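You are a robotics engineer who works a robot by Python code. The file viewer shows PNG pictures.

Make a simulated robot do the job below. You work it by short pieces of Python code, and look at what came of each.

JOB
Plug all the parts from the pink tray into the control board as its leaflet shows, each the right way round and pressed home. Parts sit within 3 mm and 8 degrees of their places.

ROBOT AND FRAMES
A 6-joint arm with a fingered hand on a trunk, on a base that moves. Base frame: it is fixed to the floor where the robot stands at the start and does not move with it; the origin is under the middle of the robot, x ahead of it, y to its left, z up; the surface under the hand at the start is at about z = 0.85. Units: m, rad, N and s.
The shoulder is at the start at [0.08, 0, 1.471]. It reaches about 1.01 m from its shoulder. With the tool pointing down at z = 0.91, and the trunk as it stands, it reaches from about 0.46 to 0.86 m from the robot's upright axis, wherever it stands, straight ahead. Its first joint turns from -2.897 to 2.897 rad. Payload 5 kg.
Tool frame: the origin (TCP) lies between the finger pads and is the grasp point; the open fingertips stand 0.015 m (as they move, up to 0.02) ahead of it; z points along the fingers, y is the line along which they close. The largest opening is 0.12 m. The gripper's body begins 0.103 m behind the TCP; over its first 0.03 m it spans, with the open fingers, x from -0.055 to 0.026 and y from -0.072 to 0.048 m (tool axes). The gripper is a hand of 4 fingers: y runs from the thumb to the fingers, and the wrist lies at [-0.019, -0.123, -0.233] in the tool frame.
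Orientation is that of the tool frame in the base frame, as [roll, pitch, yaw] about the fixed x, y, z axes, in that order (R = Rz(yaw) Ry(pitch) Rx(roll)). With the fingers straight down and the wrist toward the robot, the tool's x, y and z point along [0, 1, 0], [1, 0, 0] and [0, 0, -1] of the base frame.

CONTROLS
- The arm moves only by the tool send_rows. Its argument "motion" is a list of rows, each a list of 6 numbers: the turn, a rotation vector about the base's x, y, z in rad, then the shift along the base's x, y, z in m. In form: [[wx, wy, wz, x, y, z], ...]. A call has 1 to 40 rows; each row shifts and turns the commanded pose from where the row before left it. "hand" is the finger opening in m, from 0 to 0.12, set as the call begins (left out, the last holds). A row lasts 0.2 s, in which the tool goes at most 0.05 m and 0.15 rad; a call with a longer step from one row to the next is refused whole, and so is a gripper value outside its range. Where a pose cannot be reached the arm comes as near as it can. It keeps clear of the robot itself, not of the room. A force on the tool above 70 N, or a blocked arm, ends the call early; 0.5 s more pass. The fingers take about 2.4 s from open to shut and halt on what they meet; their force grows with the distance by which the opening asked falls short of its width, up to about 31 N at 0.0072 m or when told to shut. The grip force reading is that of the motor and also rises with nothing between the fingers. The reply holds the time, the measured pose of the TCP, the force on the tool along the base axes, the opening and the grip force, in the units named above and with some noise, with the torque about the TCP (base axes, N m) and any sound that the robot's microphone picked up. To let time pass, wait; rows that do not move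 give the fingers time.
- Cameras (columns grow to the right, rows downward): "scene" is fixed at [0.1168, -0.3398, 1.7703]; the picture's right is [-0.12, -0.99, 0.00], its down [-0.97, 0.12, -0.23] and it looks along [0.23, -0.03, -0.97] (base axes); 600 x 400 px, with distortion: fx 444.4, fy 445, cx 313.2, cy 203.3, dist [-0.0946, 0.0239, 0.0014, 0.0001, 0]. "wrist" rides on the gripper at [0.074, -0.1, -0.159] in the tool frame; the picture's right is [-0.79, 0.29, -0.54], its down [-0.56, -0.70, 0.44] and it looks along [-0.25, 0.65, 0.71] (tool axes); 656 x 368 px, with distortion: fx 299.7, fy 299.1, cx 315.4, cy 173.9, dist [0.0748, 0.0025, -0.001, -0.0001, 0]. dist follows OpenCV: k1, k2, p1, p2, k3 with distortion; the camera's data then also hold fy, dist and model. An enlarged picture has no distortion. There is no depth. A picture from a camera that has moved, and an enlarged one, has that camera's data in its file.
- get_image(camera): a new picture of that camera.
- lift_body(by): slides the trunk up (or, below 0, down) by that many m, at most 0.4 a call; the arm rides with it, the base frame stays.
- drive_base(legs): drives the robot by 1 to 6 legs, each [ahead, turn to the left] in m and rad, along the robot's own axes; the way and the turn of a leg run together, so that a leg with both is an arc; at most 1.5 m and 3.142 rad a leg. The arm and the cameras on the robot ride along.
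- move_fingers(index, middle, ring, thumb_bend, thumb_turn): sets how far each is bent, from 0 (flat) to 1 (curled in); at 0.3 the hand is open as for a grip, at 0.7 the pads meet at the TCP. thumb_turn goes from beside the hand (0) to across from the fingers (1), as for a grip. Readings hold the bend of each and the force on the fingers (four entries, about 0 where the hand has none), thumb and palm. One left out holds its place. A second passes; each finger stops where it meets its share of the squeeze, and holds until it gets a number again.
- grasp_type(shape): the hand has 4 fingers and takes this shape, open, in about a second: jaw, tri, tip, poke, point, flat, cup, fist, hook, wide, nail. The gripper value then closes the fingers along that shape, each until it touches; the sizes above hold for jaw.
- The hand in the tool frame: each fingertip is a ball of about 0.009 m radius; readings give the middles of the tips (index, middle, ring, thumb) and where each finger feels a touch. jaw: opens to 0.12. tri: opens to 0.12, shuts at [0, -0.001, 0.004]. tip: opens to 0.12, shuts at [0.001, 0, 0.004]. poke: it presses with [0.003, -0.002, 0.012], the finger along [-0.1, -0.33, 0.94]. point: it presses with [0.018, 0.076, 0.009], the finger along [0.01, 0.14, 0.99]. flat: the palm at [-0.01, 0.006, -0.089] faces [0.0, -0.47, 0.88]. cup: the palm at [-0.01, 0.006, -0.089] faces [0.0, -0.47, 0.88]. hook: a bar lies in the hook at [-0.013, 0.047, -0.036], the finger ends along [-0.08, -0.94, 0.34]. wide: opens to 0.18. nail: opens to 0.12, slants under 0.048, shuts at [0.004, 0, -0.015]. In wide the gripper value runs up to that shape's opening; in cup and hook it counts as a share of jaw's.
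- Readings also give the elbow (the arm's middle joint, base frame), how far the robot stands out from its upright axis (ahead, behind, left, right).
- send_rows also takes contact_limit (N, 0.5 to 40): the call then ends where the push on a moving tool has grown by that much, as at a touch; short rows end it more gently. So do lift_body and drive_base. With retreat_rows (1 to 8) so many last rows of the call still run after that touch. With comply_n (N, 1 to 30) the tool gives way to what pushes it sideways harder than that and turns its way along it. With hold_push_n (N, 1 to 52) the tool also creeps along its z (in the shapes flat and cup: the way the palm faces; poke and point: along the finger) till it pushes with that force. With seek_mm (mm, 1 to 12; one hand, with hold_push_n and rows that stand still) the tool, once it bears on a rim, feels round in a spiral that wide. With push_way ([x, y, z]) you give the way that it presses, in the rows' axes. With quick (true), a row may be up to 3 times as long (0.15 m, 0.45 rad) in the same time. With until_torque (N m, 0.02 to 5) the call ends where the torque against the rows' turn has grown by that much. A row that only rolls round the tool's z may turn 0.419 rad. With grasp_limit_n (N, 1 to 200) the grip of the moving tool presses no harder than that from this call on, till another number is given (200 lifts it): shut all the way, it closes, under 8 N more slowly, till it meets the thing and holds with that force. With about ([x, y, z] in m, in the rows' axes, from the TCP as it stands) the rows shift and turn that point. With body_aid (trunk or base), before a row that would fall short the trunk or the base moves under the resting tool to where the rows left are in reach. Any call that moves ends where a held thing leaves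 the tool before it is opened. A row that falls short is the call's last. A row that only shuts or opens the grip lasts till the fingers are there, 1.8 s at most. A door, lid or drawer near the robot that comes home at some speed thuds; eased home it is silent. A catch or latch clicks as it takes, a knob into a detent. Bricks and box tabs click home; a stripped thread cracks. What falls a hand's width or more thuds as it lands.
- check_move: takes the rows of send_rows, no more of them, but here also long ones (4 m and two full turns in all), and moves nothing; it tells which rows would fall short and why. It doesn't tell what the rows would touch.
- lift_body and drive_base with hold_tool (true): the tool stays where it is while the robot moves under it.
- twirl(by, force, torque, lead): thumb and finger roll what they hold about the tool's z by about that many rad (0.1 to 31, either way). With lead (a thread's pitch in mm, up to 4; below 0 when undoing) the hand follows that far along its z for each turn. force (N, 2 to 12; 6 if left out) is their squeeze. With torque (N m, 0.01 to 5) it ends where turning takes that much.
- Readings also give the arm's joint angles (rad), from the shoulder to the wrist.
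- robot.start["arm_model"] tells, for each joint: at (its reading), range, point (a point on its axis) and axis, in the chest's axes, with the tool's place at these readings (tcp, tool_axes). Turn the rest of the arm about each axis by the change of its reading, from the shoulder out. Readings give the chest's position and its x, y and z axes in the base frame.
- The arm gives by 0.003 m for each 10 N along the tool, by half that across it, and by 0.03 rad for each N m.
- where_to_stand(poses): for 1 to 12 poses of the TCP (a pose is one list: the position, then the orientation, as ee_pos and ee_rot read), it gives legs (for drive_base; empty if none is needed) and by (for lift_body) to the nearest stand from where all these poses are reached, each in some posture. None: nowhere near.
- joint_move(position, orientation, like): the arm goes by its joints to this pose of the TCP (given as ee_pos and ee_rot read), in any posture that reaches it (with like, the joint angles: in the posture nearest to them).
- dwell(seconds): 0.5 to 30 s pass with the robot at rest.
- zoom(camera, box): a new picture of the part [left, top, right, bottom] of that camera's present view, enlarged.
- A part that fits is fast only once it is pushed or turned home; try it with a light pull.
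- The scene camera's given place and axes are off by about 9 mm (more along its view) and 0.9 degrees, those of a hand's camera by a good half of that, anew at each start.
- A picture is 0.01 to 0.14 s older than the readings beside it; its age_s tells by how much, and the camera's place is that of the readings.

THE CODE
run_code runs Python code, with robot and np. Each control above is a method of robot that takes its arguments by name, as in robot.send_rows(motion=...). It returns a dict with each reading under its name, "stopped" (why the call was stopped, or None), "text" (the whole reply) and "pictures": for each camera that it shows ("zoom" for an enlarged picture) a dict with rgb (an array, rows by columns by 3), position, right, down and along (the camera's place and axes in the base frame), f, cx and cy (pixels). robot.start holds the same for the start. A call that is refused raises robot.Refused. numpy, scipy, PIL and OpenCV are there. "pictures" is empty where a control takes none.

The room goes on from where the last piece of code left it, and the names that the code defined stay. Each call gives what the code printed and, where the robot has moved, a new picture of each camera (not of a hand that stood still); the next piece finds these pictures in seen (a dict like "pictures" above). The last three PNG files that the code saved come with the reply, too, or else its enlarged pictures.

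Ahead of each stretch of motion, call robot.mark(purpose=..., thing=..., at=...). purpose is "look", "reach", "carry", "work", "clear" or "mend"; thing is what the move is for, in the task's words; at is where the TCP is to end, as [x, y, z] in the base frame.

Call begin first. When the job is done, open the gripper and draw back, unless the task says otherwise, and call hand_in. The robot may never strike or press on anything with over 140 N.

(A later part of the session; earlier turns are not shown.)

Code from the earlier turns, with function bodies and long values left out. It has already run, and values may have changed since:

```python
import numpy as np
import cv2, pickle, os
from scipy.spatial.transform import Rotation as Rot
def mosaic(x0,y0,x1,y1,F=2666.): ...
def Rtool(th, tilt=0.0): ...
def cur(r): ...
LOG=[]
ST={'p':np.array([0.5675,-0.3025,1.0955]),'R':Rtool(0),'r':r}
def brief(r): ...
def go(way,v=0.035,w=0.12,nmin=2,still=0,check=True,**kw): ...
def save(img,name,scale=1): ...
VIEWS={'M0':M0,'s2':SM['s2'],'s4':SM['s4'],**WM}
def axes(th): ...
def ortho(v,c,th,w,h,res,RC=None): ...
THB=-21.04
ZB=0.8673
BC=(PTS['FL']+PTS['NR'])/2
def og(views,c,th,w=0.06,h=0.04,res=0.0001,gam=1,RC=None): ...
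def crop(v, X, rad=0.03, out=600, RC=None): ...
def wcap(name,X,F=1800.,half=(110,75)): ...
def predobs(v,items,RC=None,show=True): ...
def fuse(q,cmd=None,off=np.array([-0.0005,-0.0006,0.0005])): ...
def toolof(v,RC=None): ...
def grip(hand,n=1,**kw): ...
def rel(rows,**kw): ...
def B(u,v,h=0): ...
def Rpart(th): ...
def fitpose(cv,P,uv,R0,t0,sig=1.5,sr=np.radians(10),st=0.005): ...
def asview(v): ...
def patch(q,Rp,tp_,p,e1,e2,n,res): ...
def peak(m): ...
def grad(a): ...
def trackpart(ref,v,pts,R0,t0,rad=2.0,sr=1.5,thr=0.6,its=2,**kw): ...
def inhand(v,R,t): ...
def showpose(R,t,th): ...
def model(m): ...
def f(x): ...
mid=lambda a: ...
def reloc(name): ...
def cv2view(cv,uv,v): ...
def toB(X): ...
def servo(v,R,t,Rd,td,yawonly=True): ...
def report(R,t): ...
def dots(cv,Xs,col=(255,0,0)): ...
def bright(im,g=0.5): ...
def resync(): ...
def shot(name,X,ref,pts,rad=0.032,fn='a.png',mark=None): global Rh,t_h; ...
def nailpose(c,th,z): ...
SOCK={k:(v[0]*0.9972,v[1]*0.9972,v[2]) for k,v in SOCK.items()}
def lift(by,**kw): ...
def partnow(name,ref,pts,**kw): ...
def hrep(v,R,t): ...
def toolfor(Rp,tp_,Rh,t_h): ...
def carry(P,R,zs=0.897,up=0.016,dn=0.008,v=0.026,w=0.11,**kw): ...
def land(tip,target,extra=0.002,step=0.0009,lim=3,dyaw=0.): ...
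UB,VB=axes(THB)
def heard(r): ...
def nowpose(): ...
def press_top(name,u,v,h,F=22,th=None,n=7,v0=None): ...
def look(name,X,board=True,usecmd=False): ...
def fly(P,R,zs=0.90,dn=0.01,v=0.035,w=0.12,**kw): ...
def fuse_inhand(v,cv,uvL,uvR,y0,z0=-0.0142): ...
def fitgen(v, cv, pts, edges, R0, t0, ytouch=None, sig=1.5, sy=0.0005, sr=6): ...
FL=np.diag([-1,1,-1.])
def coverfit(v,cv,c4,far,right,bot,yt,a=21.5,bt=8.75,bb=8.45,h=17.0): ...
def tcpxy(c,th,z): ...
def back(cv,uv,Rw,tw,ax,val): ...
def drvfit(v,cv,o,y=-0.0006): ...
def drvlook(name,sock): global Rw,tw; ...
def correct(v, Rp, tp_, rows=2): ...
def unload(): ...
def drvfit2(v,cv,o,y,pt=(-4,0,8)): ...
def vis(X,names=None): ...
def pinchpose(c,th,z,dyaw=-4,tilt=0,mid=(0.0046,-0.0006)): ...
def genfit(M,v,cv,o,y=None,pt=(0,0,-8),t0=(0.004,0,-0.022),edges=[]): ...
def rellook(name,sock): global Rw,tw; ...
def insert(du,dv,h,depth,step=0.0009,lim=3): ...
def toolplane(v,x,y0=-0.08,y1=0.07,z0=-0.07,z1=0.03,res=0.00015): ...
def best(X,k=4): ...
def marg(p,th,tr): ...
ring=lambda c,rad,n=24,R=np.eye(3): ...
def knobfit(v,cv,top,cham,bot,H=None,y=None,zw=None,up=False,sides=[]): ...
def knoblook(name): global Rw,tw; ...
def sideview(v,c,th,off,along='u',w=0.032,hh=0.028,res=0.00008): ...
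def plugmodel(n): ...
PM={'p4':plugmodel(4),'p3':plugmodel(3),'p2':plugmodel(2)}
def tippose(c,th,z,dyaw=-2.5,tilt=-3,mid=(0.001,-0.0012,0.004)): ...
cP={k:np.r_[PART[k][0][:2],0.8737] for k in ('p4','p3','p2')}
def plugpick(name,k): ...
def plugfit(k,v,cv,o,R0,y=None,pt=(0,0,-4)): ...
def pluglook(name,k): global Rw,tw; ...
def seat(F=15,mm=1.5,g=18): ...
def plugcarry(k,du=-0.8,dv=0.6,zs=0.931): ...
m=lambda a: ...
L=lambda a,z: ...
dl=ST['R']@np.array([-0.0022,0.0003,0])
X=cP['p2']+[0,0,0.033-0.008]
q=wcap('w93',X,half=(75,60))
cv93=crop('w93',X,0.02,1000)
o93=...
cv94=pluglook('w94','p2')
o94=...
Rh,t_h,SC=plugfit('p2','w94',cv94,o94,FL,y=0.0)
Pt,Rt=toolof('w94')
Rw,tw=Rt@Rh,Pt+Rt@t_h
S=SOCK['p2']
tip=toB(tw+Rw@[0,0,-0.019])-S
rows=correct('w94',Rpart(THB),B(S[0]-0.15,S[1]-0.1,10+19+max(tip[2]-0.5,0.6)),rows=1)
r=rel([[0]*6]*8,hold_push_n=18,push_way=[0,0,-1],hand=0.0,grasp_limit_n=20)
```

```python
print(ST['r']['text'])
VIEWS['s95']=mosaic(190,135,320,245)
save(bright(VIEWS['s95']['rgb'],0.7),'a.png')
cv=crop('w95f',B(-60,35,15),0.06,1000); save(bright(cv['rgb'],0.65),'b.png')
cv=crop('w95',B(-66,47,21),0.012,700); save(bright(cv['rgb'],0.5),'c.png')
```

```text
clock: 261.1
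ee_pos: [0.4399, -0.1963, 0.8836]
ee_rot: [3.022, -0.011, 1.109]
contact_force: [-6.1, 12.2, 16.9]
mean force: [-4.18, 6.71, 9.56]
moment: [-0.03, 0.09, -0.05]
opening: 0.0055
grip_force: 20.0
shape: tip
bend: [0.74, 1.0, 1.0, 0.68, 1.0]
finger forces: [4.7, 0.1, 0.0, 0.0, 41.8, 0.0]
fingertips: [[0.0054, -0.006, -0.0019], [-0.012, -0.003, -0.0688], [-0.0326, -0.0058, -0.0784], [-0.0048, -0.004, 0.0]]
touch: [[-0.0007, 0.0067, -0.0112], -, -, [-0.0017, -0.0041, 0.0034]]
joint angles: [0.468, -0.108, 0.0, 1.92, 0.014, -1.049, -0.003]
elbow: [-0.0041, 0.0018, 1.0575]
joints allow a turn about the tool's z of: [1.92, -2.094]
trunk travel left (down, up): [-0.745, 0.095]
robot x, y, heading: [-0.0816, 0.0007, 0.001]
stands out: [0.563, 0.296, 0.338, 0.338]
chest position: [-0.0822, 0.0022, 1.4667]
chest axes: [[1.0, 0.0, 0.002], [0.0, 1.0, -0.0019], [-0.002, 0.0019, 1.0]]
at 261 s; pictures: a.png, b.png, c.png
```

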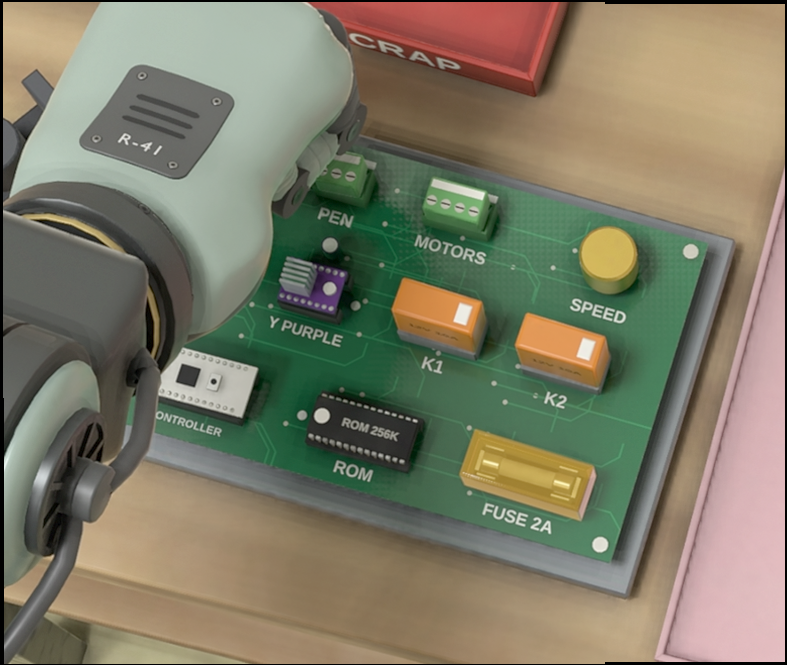

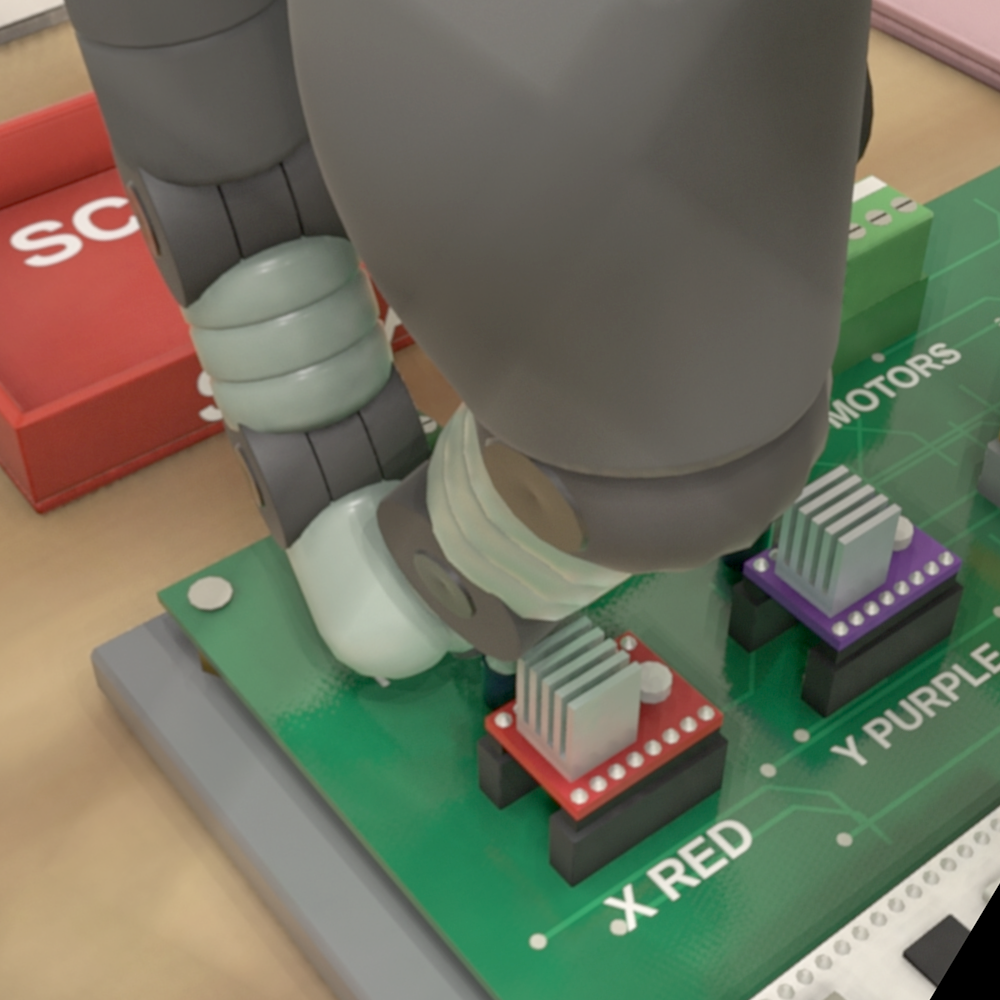

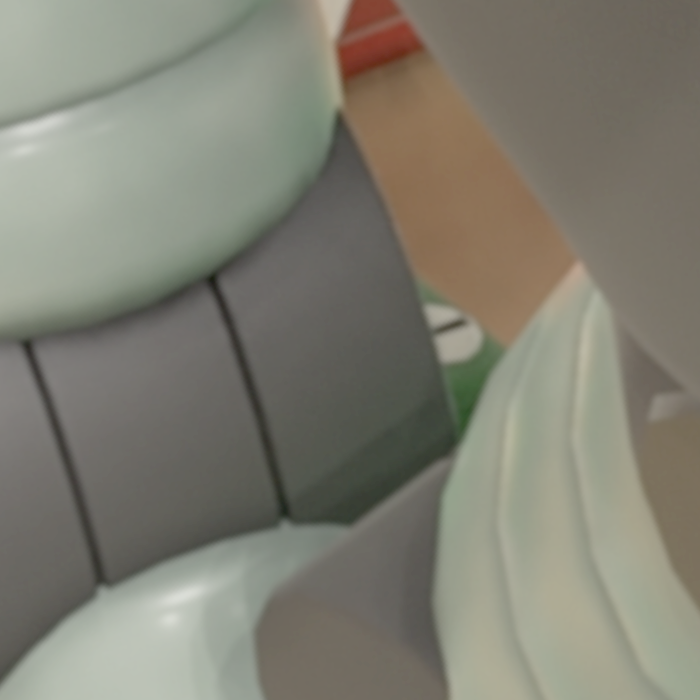

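```python
save(np.hstack([og(['s46','s95'],B(40,0,0),THB,0.13,0.13,0.0002)]),'b.png')
robot.mark(purpose='mend',thing='2-pin plug',at=list(map(float,nowpose()+[0,0,0.003])))
pz=nowpose()[2]
d=-0.0045*UB-0.0030*VB+np.array([0,0,0.0095])
r=rel([[0,0,0,*(d/2)],[0,0,0,*(d/2)],[0]*6]); ST['p'][2]=nowpose()[2]+0.002
look('w96',B(-70,44,17),board=False)
cv=crop('w96',B(-70,42,17),0.03,1000); save(bright(cv['rgb'],0.6),'a.png')
```

```text
t 262.0 p [ 0.4399 -0.195   0.886 ] th -26.68 z [ 0.104  -0.0433 -0.9936] F [-2.6, 2.8, -1.6] M [-0.02, 0.06, 0.02] open 0.0047 grip 20.1 stop None
tips [0.0053, -0.0051, -0.0004] [-0.0048, -0.0041, -0.0007] ff [0.4, 0.1, 0.1, 0.0, 0.1, 0.0] touch [[-0.0012, 0.0054, -0.0099], None, None, None] meanF None sound None
at 262 s; pictures: scene, wrist, b.png, a.png
```

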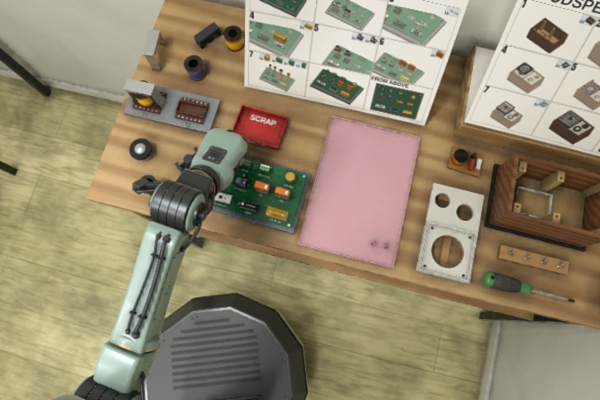

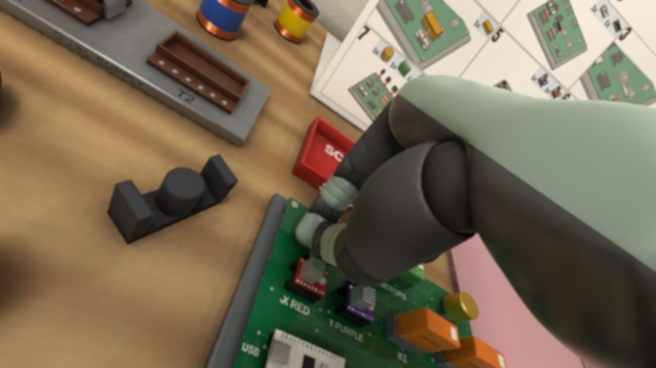

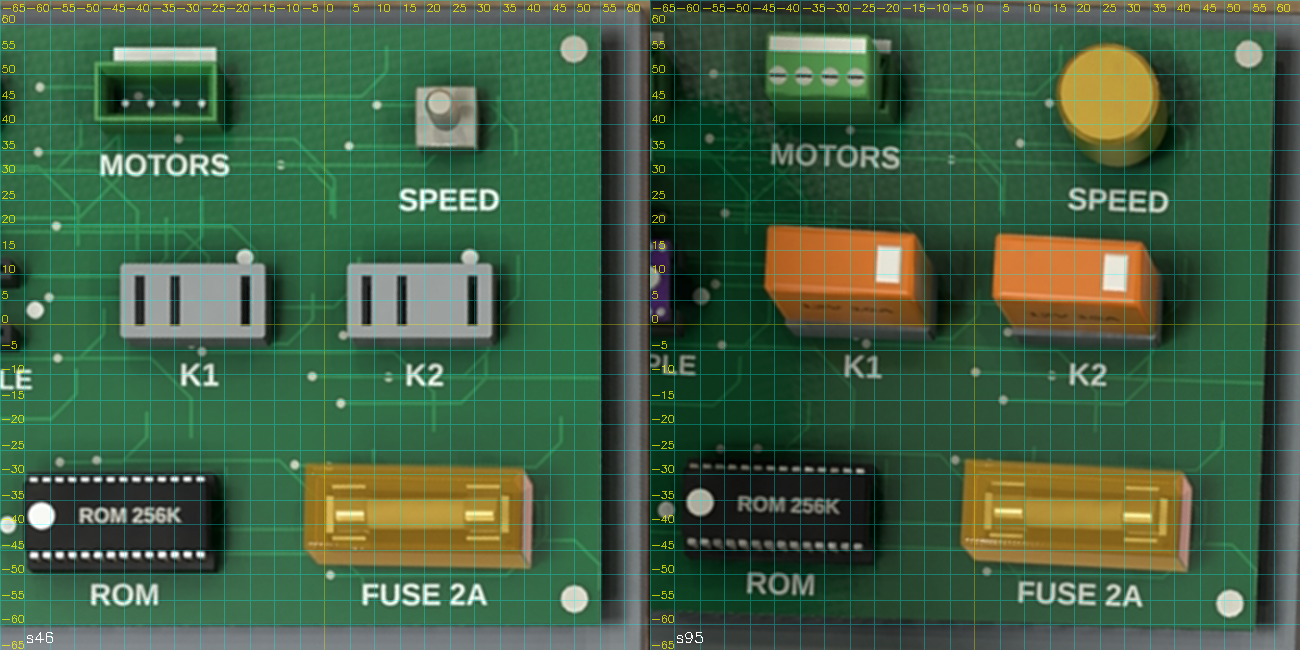

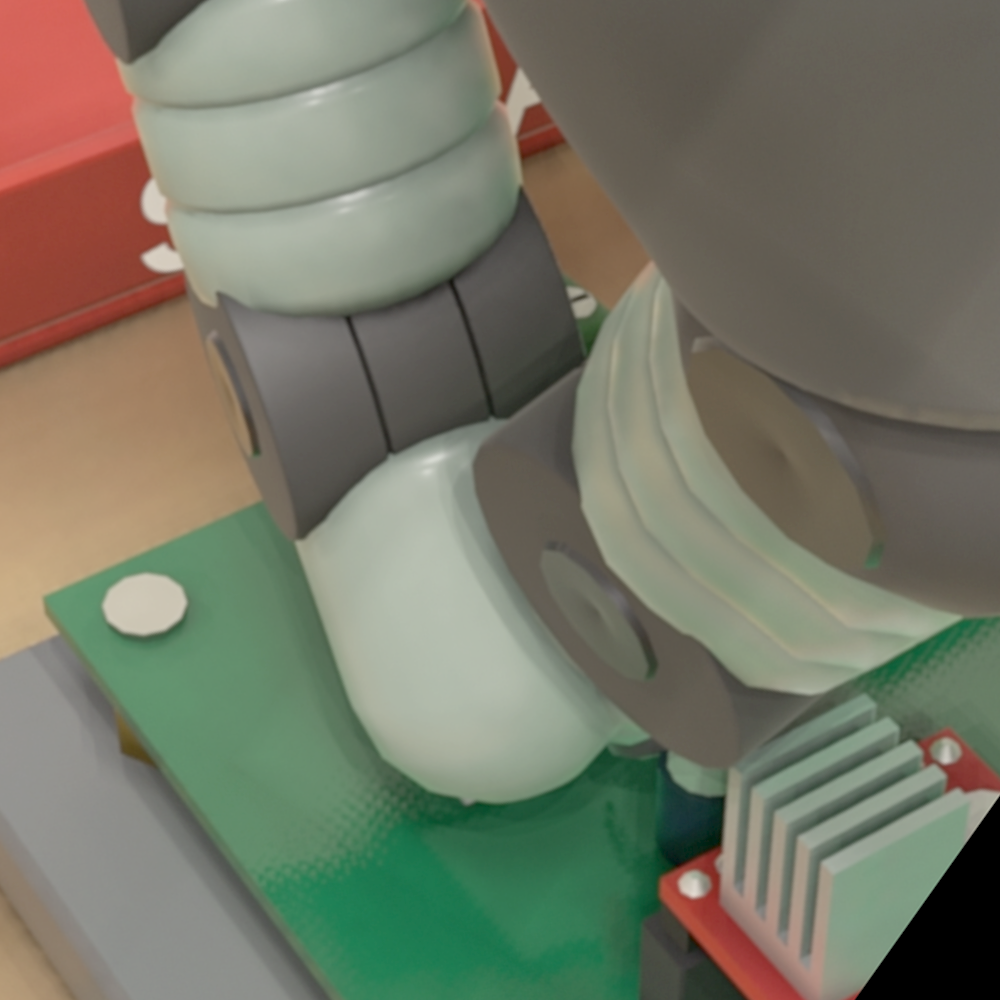

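```python
a=-0.0025*UB-0.001*VB
r=rel([[0,0,0,*(a+[0,0,0.0005])],[0,0,0,*(a*0.8+[0,0,0.003])],[0,0,0,0,0,0.008],[0,0,0,0,0,0.012],[0,0,0,0,0,0.009]])
look('w97',B(-70,44,17),board=False)
cv=crop('w97',B(-68,47,17),0.03,1000); save(bright(cv['rgb'],0.6),'a.png')
```

```text
t 263.0 p [ 0.4392 -0.1899  0.8897] th -26.68 z [ 0.1058 -0.0441 -0.9934] F [-0.8, 1.0, 0.1] M [0.03, -0.01, 0.0] open 0.0001 grip 20.2 stop stopped in row 4: the held thing left the tool; the commanded pose is now the measured one
tips [0.0039, -0.0031, 0.0008] [-0.0064, -0.0031, 0.0017] ff [0.0, 0.0, 0.0, 0.0, 0.0, 0.0] touch None meanF None sound None
at 263 s; pictures: scene, wrist, a.png
```

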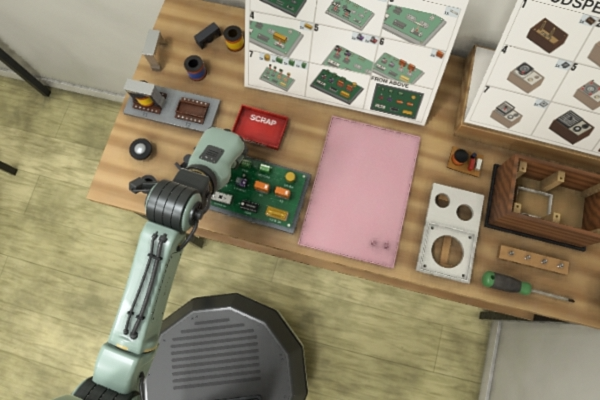

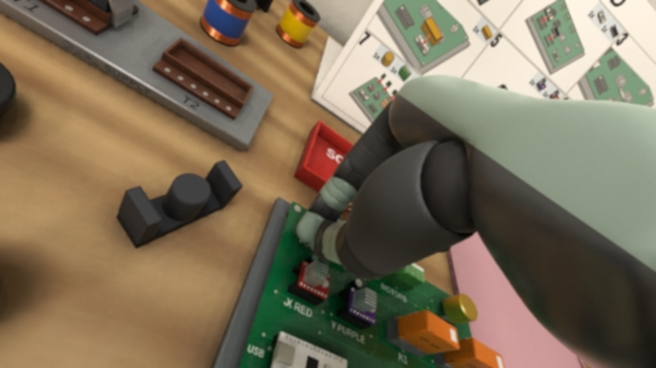

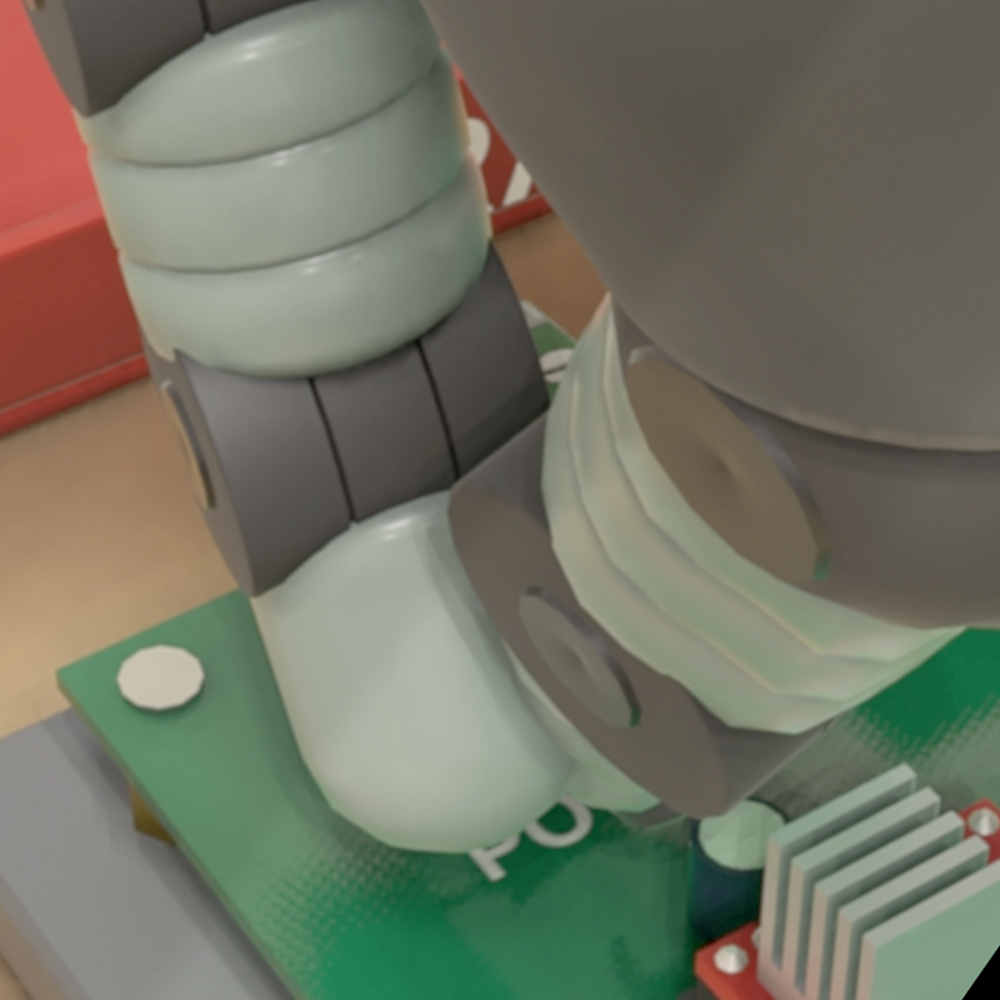

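```python
ST['p'],ST['R']=nowpose(),cur(ST['r'])[1]
r=rel([[0,0,0,*(-0.0005*UB-0.0005*VB+[0,0,0.004])],[0,0,0,0,0,0.009],[0,0,0,0,0,0.012],[0,0,0,0,0,0.008]])
look('w98',B(-68,47,17),board=False)
cv=crop('w98',B(-66,48,17),0.03,1000); save(bright(cv['rgb'],0.6),'a.png')
```

```text
t 264.2 p [ 0.4406 -0.1899  0.9231] th -26.62 z [ 0.108  -0.0463 -0.9931] F [0.1, 0.0, 0.1] M [0.01, 0.01, 0.01] open 0.0001 grip 19.8 stop None
tips [0.0039, -0.0031, 0.0008] [-0.008, -0.0026, 0.0003] ff [0.1, 0.1, 0.1, 0.1, 0.1, 0.0] touch None meanF None sound None
at 264 s; pictures: scene, wrist, a.png
```

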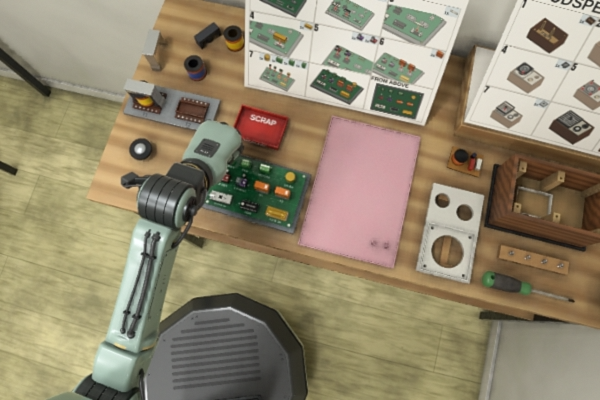

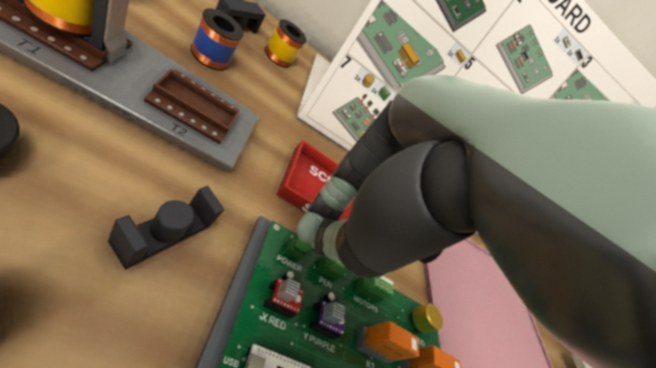

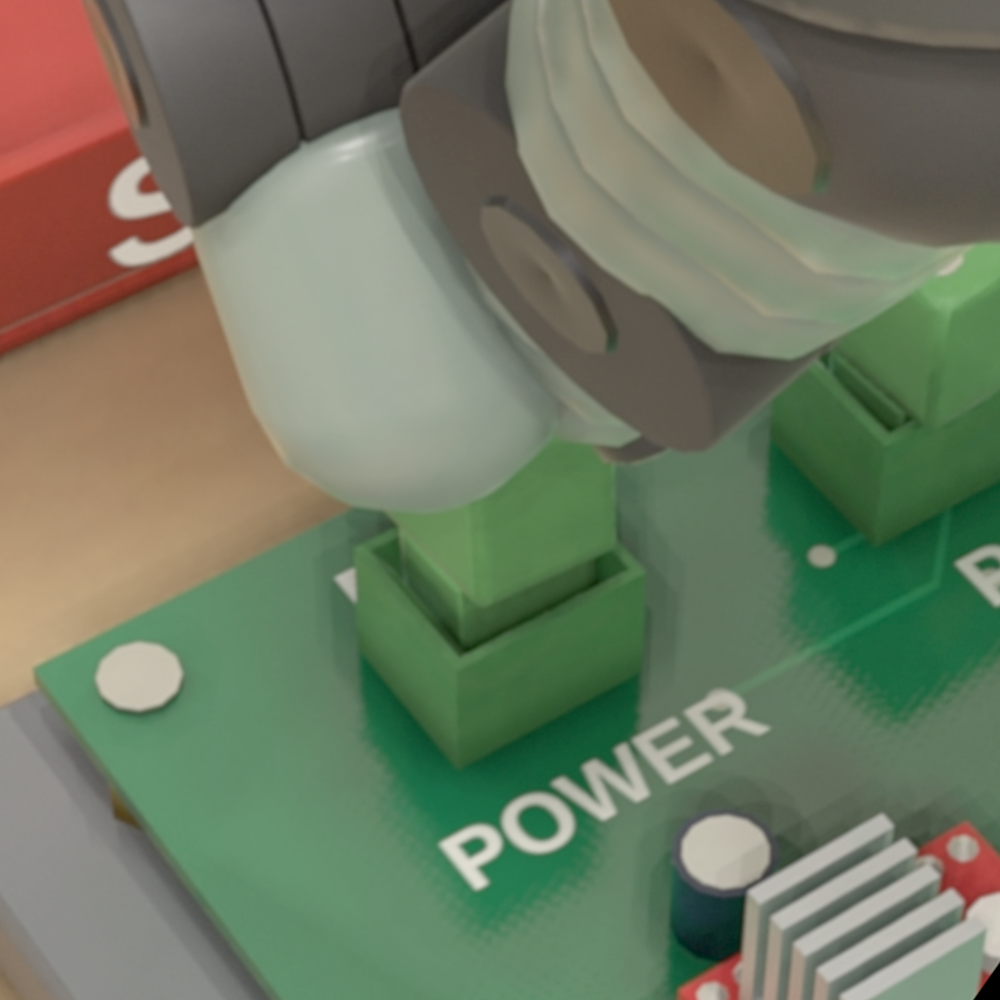

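```python
cv98=cv
def backz(cv,uv,z):
    d=cv['along']+(uv[0]-cv['cx'])/cv['f']*cv['right']+(uv[1]-cv['cy'])/cv['f']*cv['down']; return cv['position']+d*(z-cv['position'][2])/d[2]
for nm,uv,h,ref in [('NL',(463,660),10,(-76.9,38.15)),('NR',(644,573),10,(-62.9,38.15)),('FL',(354,550),10,(-76.9,49.85)),('NLb',(461,768),0,(-76.9,38.15)),('screw',(139,674),0.8,(-90,55))]:
    print(nm,(toB(backz(cv98,uv,ZB+h*1e-3))[:2]-ref).round(2))
# board shift from the scene pictures
A=ortho('s46',B(0,0,0),THB,0.19,0.12,0.0002)[0]; Bm=ortho('s95',B(0,0,0),THB,0.19,0.12,0.0002)[0]
P_=[];Q_=[]
for u,v in [(90,55),(90,-55),(65,25),(15,-10),(60,-10),(0,-53),(62,-54),(8,32),(-32,-12)]:
    x=int(round(474.5+u*5)); y=int(round(299.5-v*5)); T=A[max(0,y-20):y+20,x-22:x+22].astype(np.float32).mean(2)
    x0,y0=max(0,x-60),max(0,y-55); W=Bm[y0:y+55,x0:x+60].astype(np.float32).mean(2)
    M=cv2.matchTemplate(W,T,cv2.TM_CCOEFF_NORMED); j,i=np.unravel_index(M.argmax(),M.shape)
    du,dv=(x0+i-(x-22))/5,-(y0+j-max(0,y-20))/5
    if M.max()>0.7: P_.append((u,v)); Q_.append((u+du,v+dv))
    print(u,v,du,dv,round(float(M.max()),2))
P_,Q_=np.array(P_,float),np.array(Q_,float); pc,qc=P_.mean(0),Q_.mean(0); a_,b_=P_-pc,Q_-qc
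ang=np.arctan2((a_[:,0]*b_[:,1]-a_[:,1]*b_[:,0]).sum(),(a_*b_).sum()); R2=np.array([[np.cos(ang),-np.sin(ang)],[np.sin(ang),np.cos(ang)]]); T2=qc-R2@pc
print('board turned',np.degrees(ang),'shift',T2,'POWER now',R2@[-69.9,44]+T2-[-69.9,44])
```

```text
NL [5.19 5.67]
NR [4.14 4.74]
FL [4.74 4.95]
NLb [4.68 5.29]
screw [5.24 5.81]
90 55 -5.4 -0.8 0.22
90 -55 0.8 -1.0 0.95
65 25 3.8 -0.2 0.97
15 -10 2.8 1.6 0.97
60 -10 2.6 0.0 0.98
0 -53 1.2 2.2 0.97
62 -54 1.2 0.0 0.97
8 32 4.2 1.8 0.97
-32 -12 2.8 3.2 0.97
board turned -2.0251420106223077 shift [3.0511 2.1231] POWER now [4.6496 4.5658]
at 264 s; pictures: none, as the robot has not moved
```

```python
BC_old,THB_old=BC.copy(),THB
BC=B(T2[0],T2[1],0); THB=THB_old+np.degrees(ang); UB,VB=axes(THB)
print(BC,THB,B(-69.9,44,10))
Rn=Rtool(THB-2); tgt=B(-69.9+0.3,44+0.5,31.0)-Rn@np.array([0.0050,-0.003,-0.0056])
tgt=tgt+0.0008*UB+0.001*VB+[0,0,0.001]
robot.mark(purpose='mend',thing='2-pin plug',at=list(map(float,tgt)))
r=robot.grasp_type(shape='nail'); ST['r']=r; brief(r)
p0=ST['p'].copy(); print(toB(p0),toB(tgt))
r=go([(np.r_[tgt[:2],p0[2]-0.001],Rn),(tgt,Rn)],v=0.0035,still=1,hand=0.0,grasp_limit_n=6)
def presslook(name):
    look(name,B(-70,44,22),board=False)
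    cv=crop(name,B(-70,44,20),0.028,1000); cv['rgb']=bright(cv['rgb'],0.6); S=SOCK['p2']
    dots(cv,[B(S[0]+su*7.03,S[1]+sv*5.85,h) for su in (-1,1) for sv in (-1,1) for h in (0,10)])
    dots(cv,[B(S[0],S[1],21)+Rpart(THB)@np.array(PM['p2'][k])*1e-3 for k in ('tFL','tFR','tNL','tNR','bFL','bNL','bNR')],(0,255,255))
    save(cv['rgb'],'a.png'); Pt,Rt=toolof(name); r=ST['r']
    print('press point',toB(Pt+Rt@np.array([0.005,-0.003,-0.0056])),'tips',r['fingertips'][0],r['fingertips'][3],r.get('touch'),r['finger forces']); return cv
cv99=presslook('w99')
```

```text
[ 0.3771 -0.2495  0.8728] -23.26160411892555 [ 0.4451 -0.2027  0.8828]
t 265.1 p [ 0.44   -0.1892  0.9209] th -26.57 z [ 0.1068 -0.0444 -0.9933] F [0.1, 0.4, -0.5] M [0.06, 0.02, 0.03] open 0.1116 grip 0.2 stop None
[-79.3803  33.6761  49.6369] [-63.6983  48.3237  26.4   ]
t 269.5 p [ 0.4449 -0.2091  0.8994] th -25.20 z [-0.0022 -0.0034 -1.    ] F [-0.3, -0.5, 0.9] M [0.04, -0.01, -0.01] open 0.0688 grip 0.1 stop None
press point [-68.3726  44.4764  31.6804] tips [0.0001, 0.0619, 0.0053] [0.0023, -0.0189, -0.0164] None [0.0, 0.1, 0.0, 0.0, 0.0, 0.0]
at 277 s; pictures: scene, wrist, a.png
```

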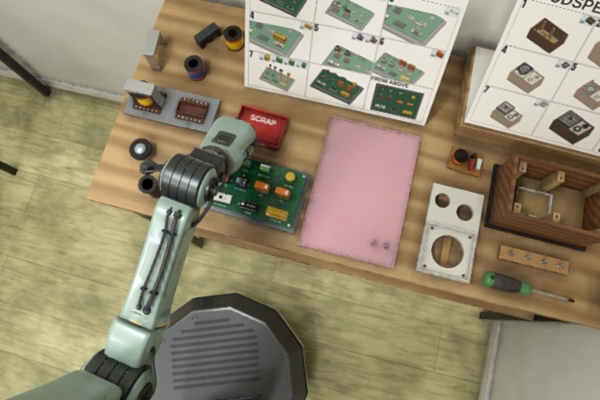

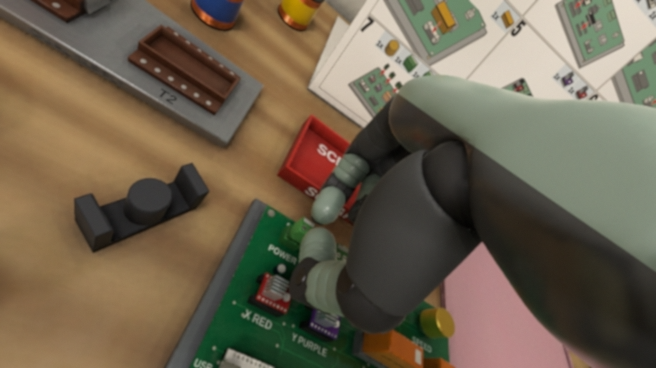

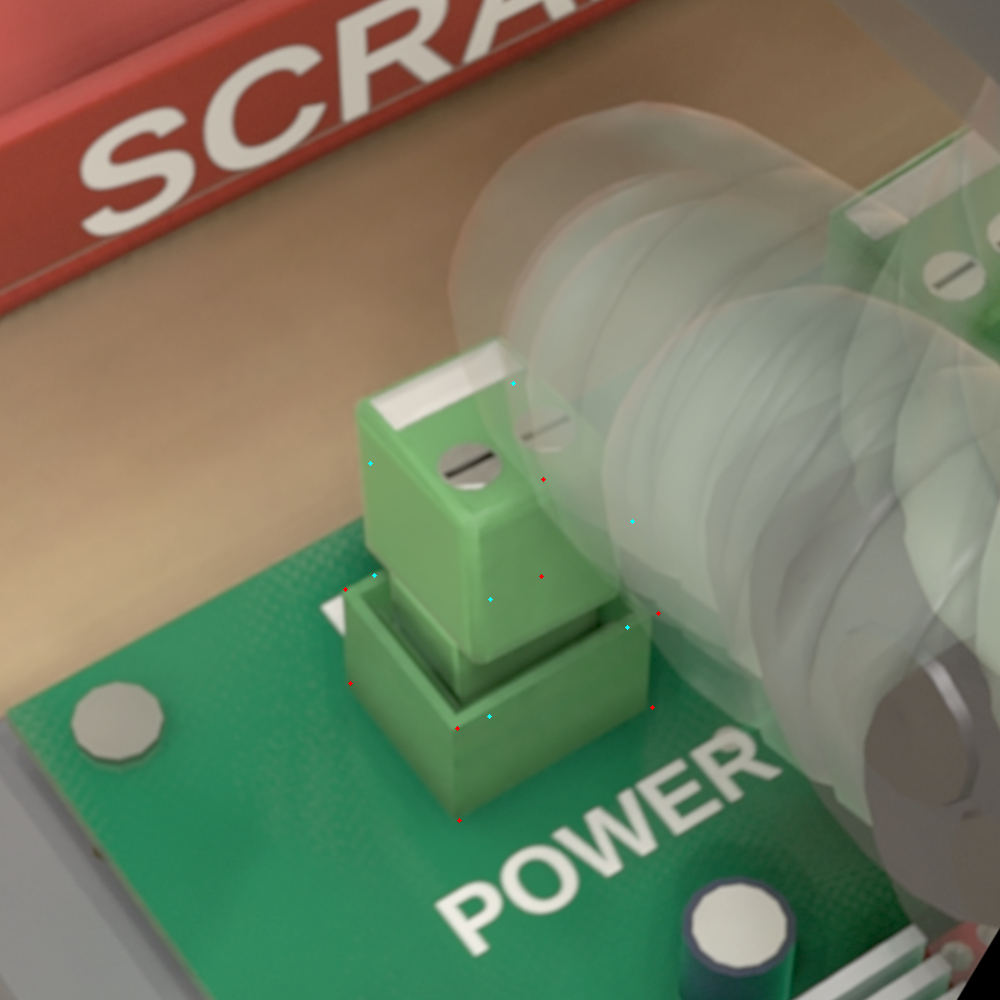

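```python
r=robot.get_image(camera='wrist'); print(r['text'][:900])
VIEWS['s99']=mosaic(205,95,305,185); save(bright(VIEWS['s99']['rgb'],0.8),'b.png')
print(LOG[-1]['text'])
```

```text
taken
clock: 269.5
ee_pos: [0.4449, -0.2091, 0.8994]
ee_rot: [-3.141, 0.004, 1.131]
contact_force: [-0.3, -0.5, 0.9]
moment: [0.04, -0.01, -0.01]
opening: 0.0688
grip_force: 0.1
shape: nail
bend: [0.33, 0.93, 0.95, 0.48, 1.0]
finger forces: [0.0, 0.1, 0.0, 0.0, 0.0, 0.0]
fingertips: [[0.0001, 0.0619, 0.0053], [-0.0117, -0.0041, -0.056], [-0.0337, -0.0087, -0.0667], [0.0023, -0.0189, -0.0164]]
joint angles: [0.49, -0.007, 0.0, 1.909, 0.03, -1.257, -0.052]
elbow: [0.0322, -0.016, 1.0579]
joints allow a turn about the tool's z of: [1.745, -1.92]
trunk travel left (down, up): [-0.745, 0.095]
robot x, y, heading: [-0.0816, 0.0007, 0.001]
stands out: [0.596, 0.296, 0.338, 0.338]
chest position: [-0.0791, -0.0008, 1.4645]
chest axes: [[1.0, 0.0, 0.0], [0.0, 1.0, 0.0], [0.0, 0.0, 1.0]]
at 277 s; pictures: b.png
```

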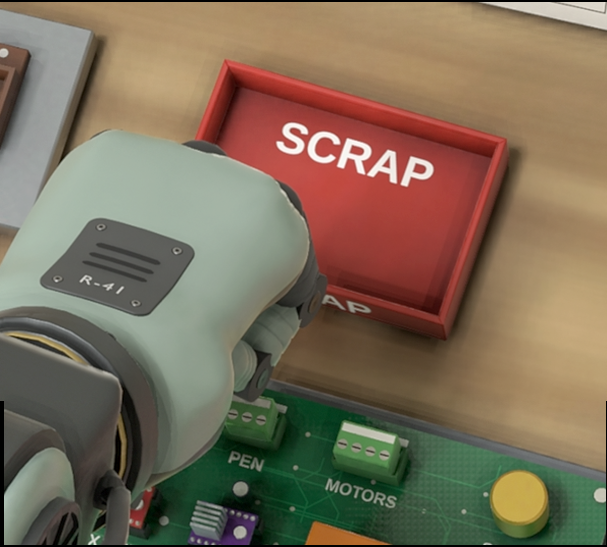

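```python
d=-0.0015*UB+0.0005*VB
r=rel([[0,0,0,*(d/3)]]*3+[[0]*6]*2,hand=0.0,grasp_limit_n=8)
cv100=presslook('w100')
```

```text
t 278.6 p [ 0.4461 -0.2093  0.8985] th -25.20 z [-0.0022 -0.0034 -1.    ] F [0.9, 0.4, 0.1] M [-0.04, 0.05, -0.01] open 0.0 grip 7.7 stop None
tips [0.0053, 0.0043, -0.015] [0.003, -0.0089, -0.0169] ff [0.0, 0.0, 0.1, 0.0, 0.0, 0.0] touch None meanF [-0.12, 0.22, 0.17] sound None
press point [-69.4769  45.2189  31.4335] tips [0.0053, 0.0043, -0.015] [0.003, -0.0089, -0.0169] None [0.0, 0.0, 0.1, 0.0, 0.0, 0.0]
at 279 s; pictures: scene, wrist, a.png
```

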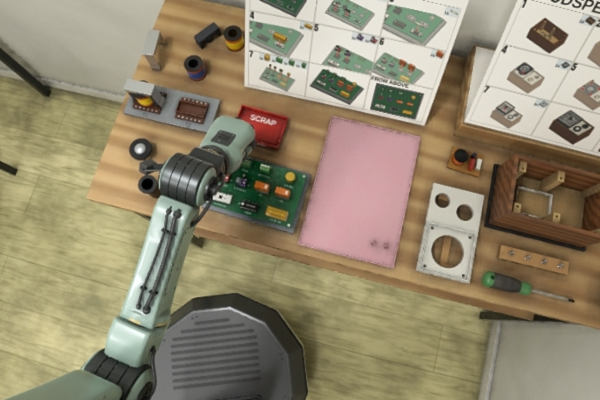

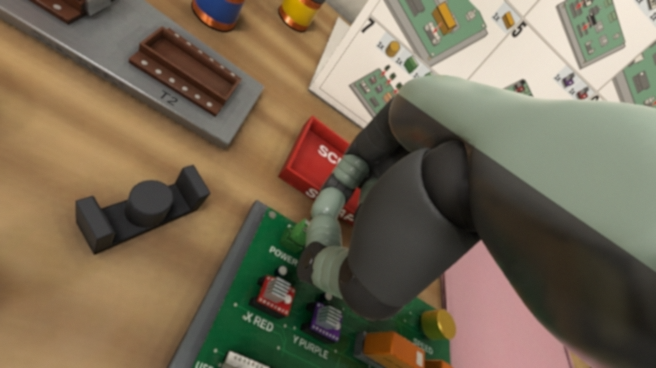

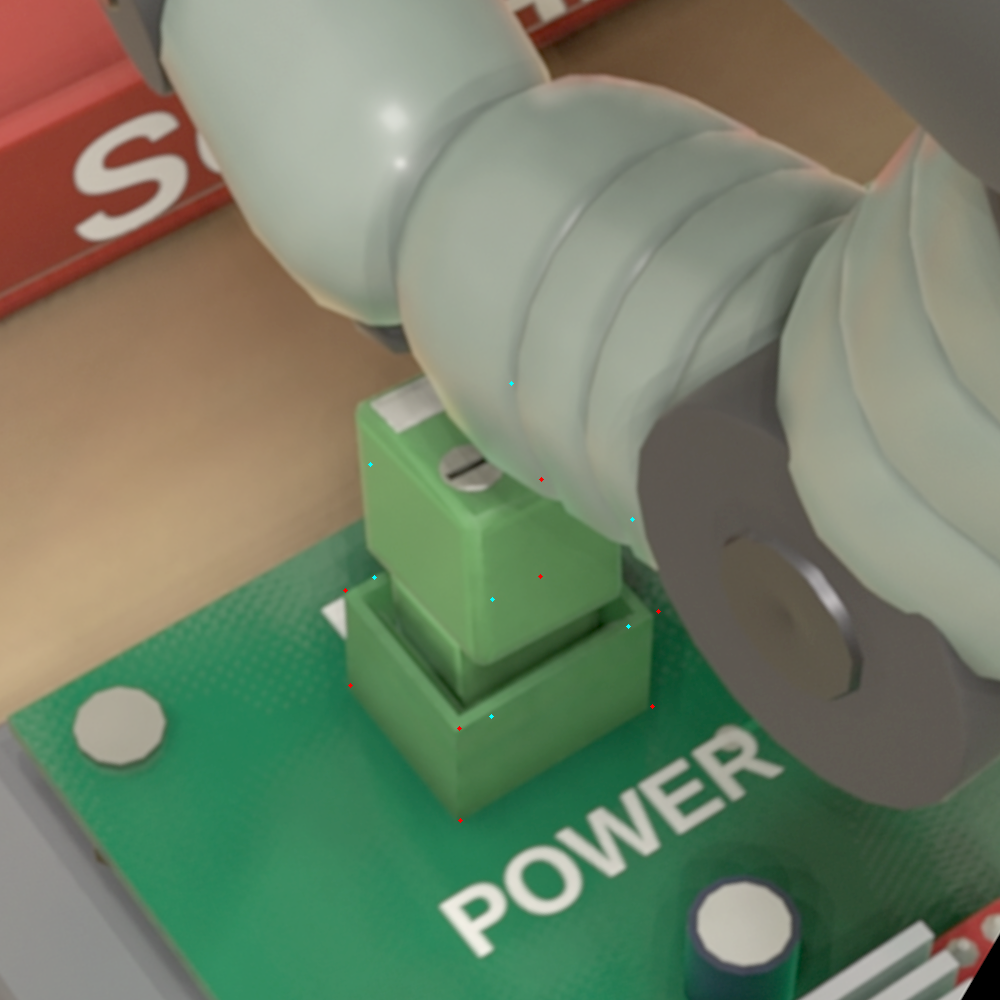

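```python
robot.mark(purpose='work',thing='2-pin plug',at=list(map(float,ST['p']-[0,0,0.012])))
pb=ST['p'].copy(); z0=nowpose()[2]
r=rel([[0,0,0,0,0,-0.0018]]*2+[[0,0,0,0,0,-0.0012]]*7,contact_limit=4)
if r['stopped']: ST['p']=pb+[0,0,nowpose()[2]-z0]
heard(r); cv101=presslook('w101')
```

```text
t 281.3 p [ 0.4469 -0.2082  0.8895] th -25.20 z [-0.0022 -0.0034 -1.    ] F [0.9, 0.2, 1.2] M [-0.02, 0.02, 0.01] open 0.0 grip 7.4 stop stopped in row 9: the force on the tool changed by as much as was asked; the commanded pose now lies on the row's line, as far along as the tool got
tips [0.0065, 0.0039, -0.0155] [0.0034, -0.0091, -0.0173] ff [0.0, 0.1, 0.0, 0.0, 0.0, 0.0] touch None meanF None sound None
HEARD: None
press point [-69.8621  45.2056  21.7856] tips [0.0065, 0.0039, -0.0155] [0.0034, -0.0091, -0.0173] None [0.0, 0.1, 0.0, 0.0, 0.0, 0.0]
at 281 s; pictures: scene, wrist, a.png
```

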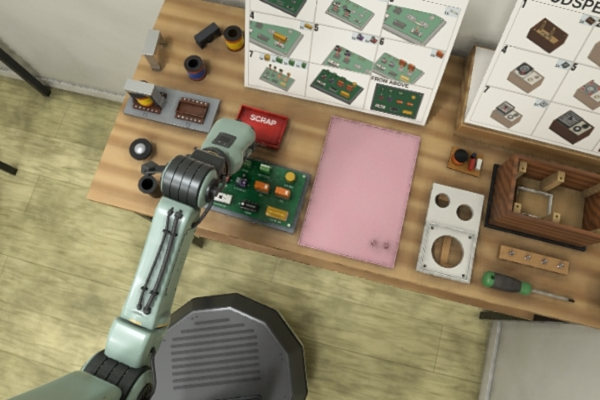

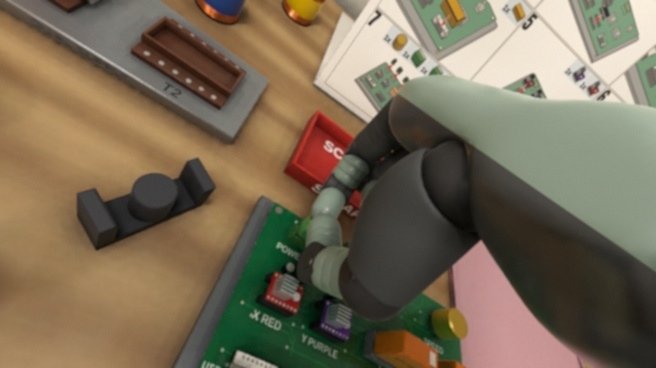

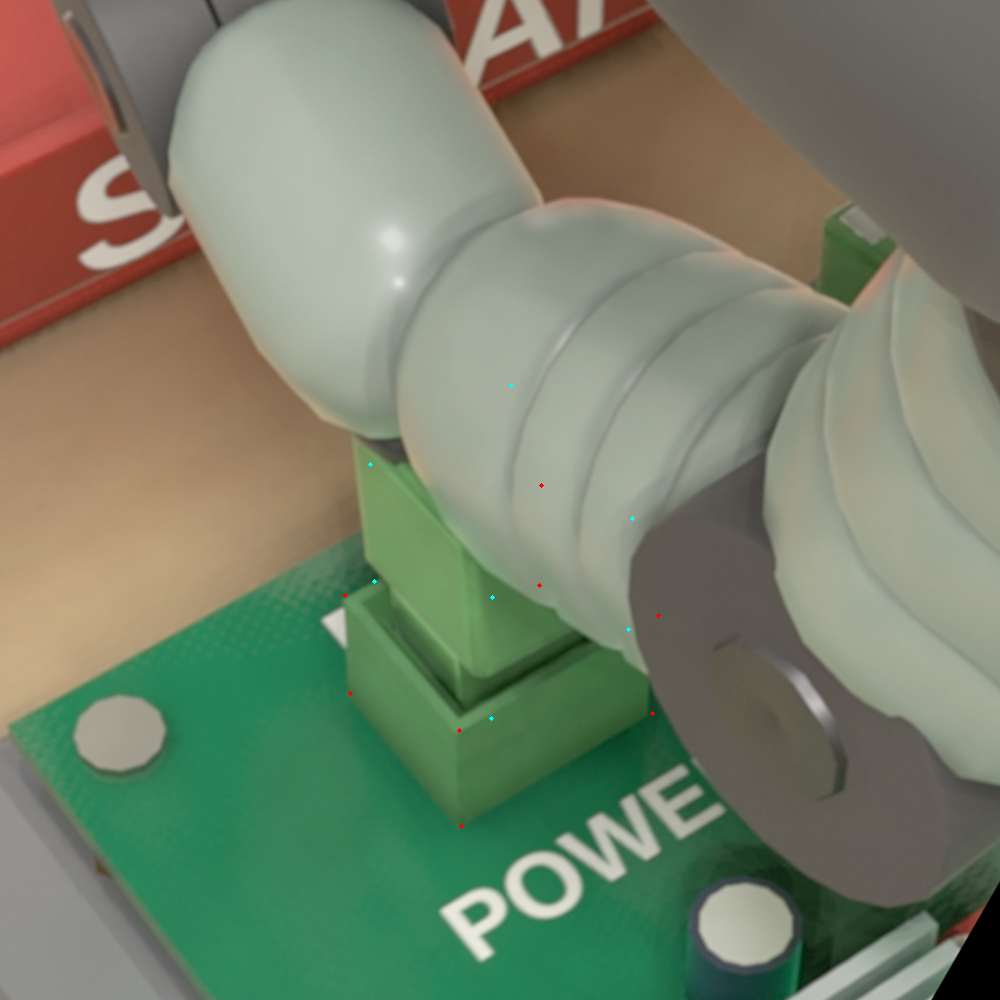

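```python
w=Rot.from_matrix(Rtool(THB-2,3.5)@ST['R'].T).as_rotvec(); d=0.0015*UB-0.0012*VB
r=rel([[*(w/2),*(d/2)]]*2+[[0]*6]*6,hold_push_n=18,push_way=[0,0,-1]); heard(r)
cv102=presslook('w102')
```

```text
t 283.1 p [ 0.4463 -0.2098  0.8856] th -25.19 z [-0.0445  0.0242 -0.9987] F [-2.9, 2.0, 17.3] M [0.06, -0.02, 0.0] open 0.0 grip 7.9 stop None
tips [0.0073, 0.0032, -0.0172] [0.0025, -0.0103, -0.0179] ff [0.0, 0.0, 0.0, 0.0, 17.0, 0.1] touch [None, None, None, [0.0038, -0.0058, -0.0121]] meanF [-1.84, 2.75, 15.58] sound None
HEARD: heard: snap
press point [-69.1174  44.7421  18.3108] tips [0.0073, 0.0032, -0.0172] [0.0025, -0.0103, -0.0179] [None, None, None, [0.0038, -0.0058, -0.0121]] [0.0, 0.0, 0.0, 0.0, 17.0, 0.1]
at 283 s; pictures: scene, wrist, a.png
```

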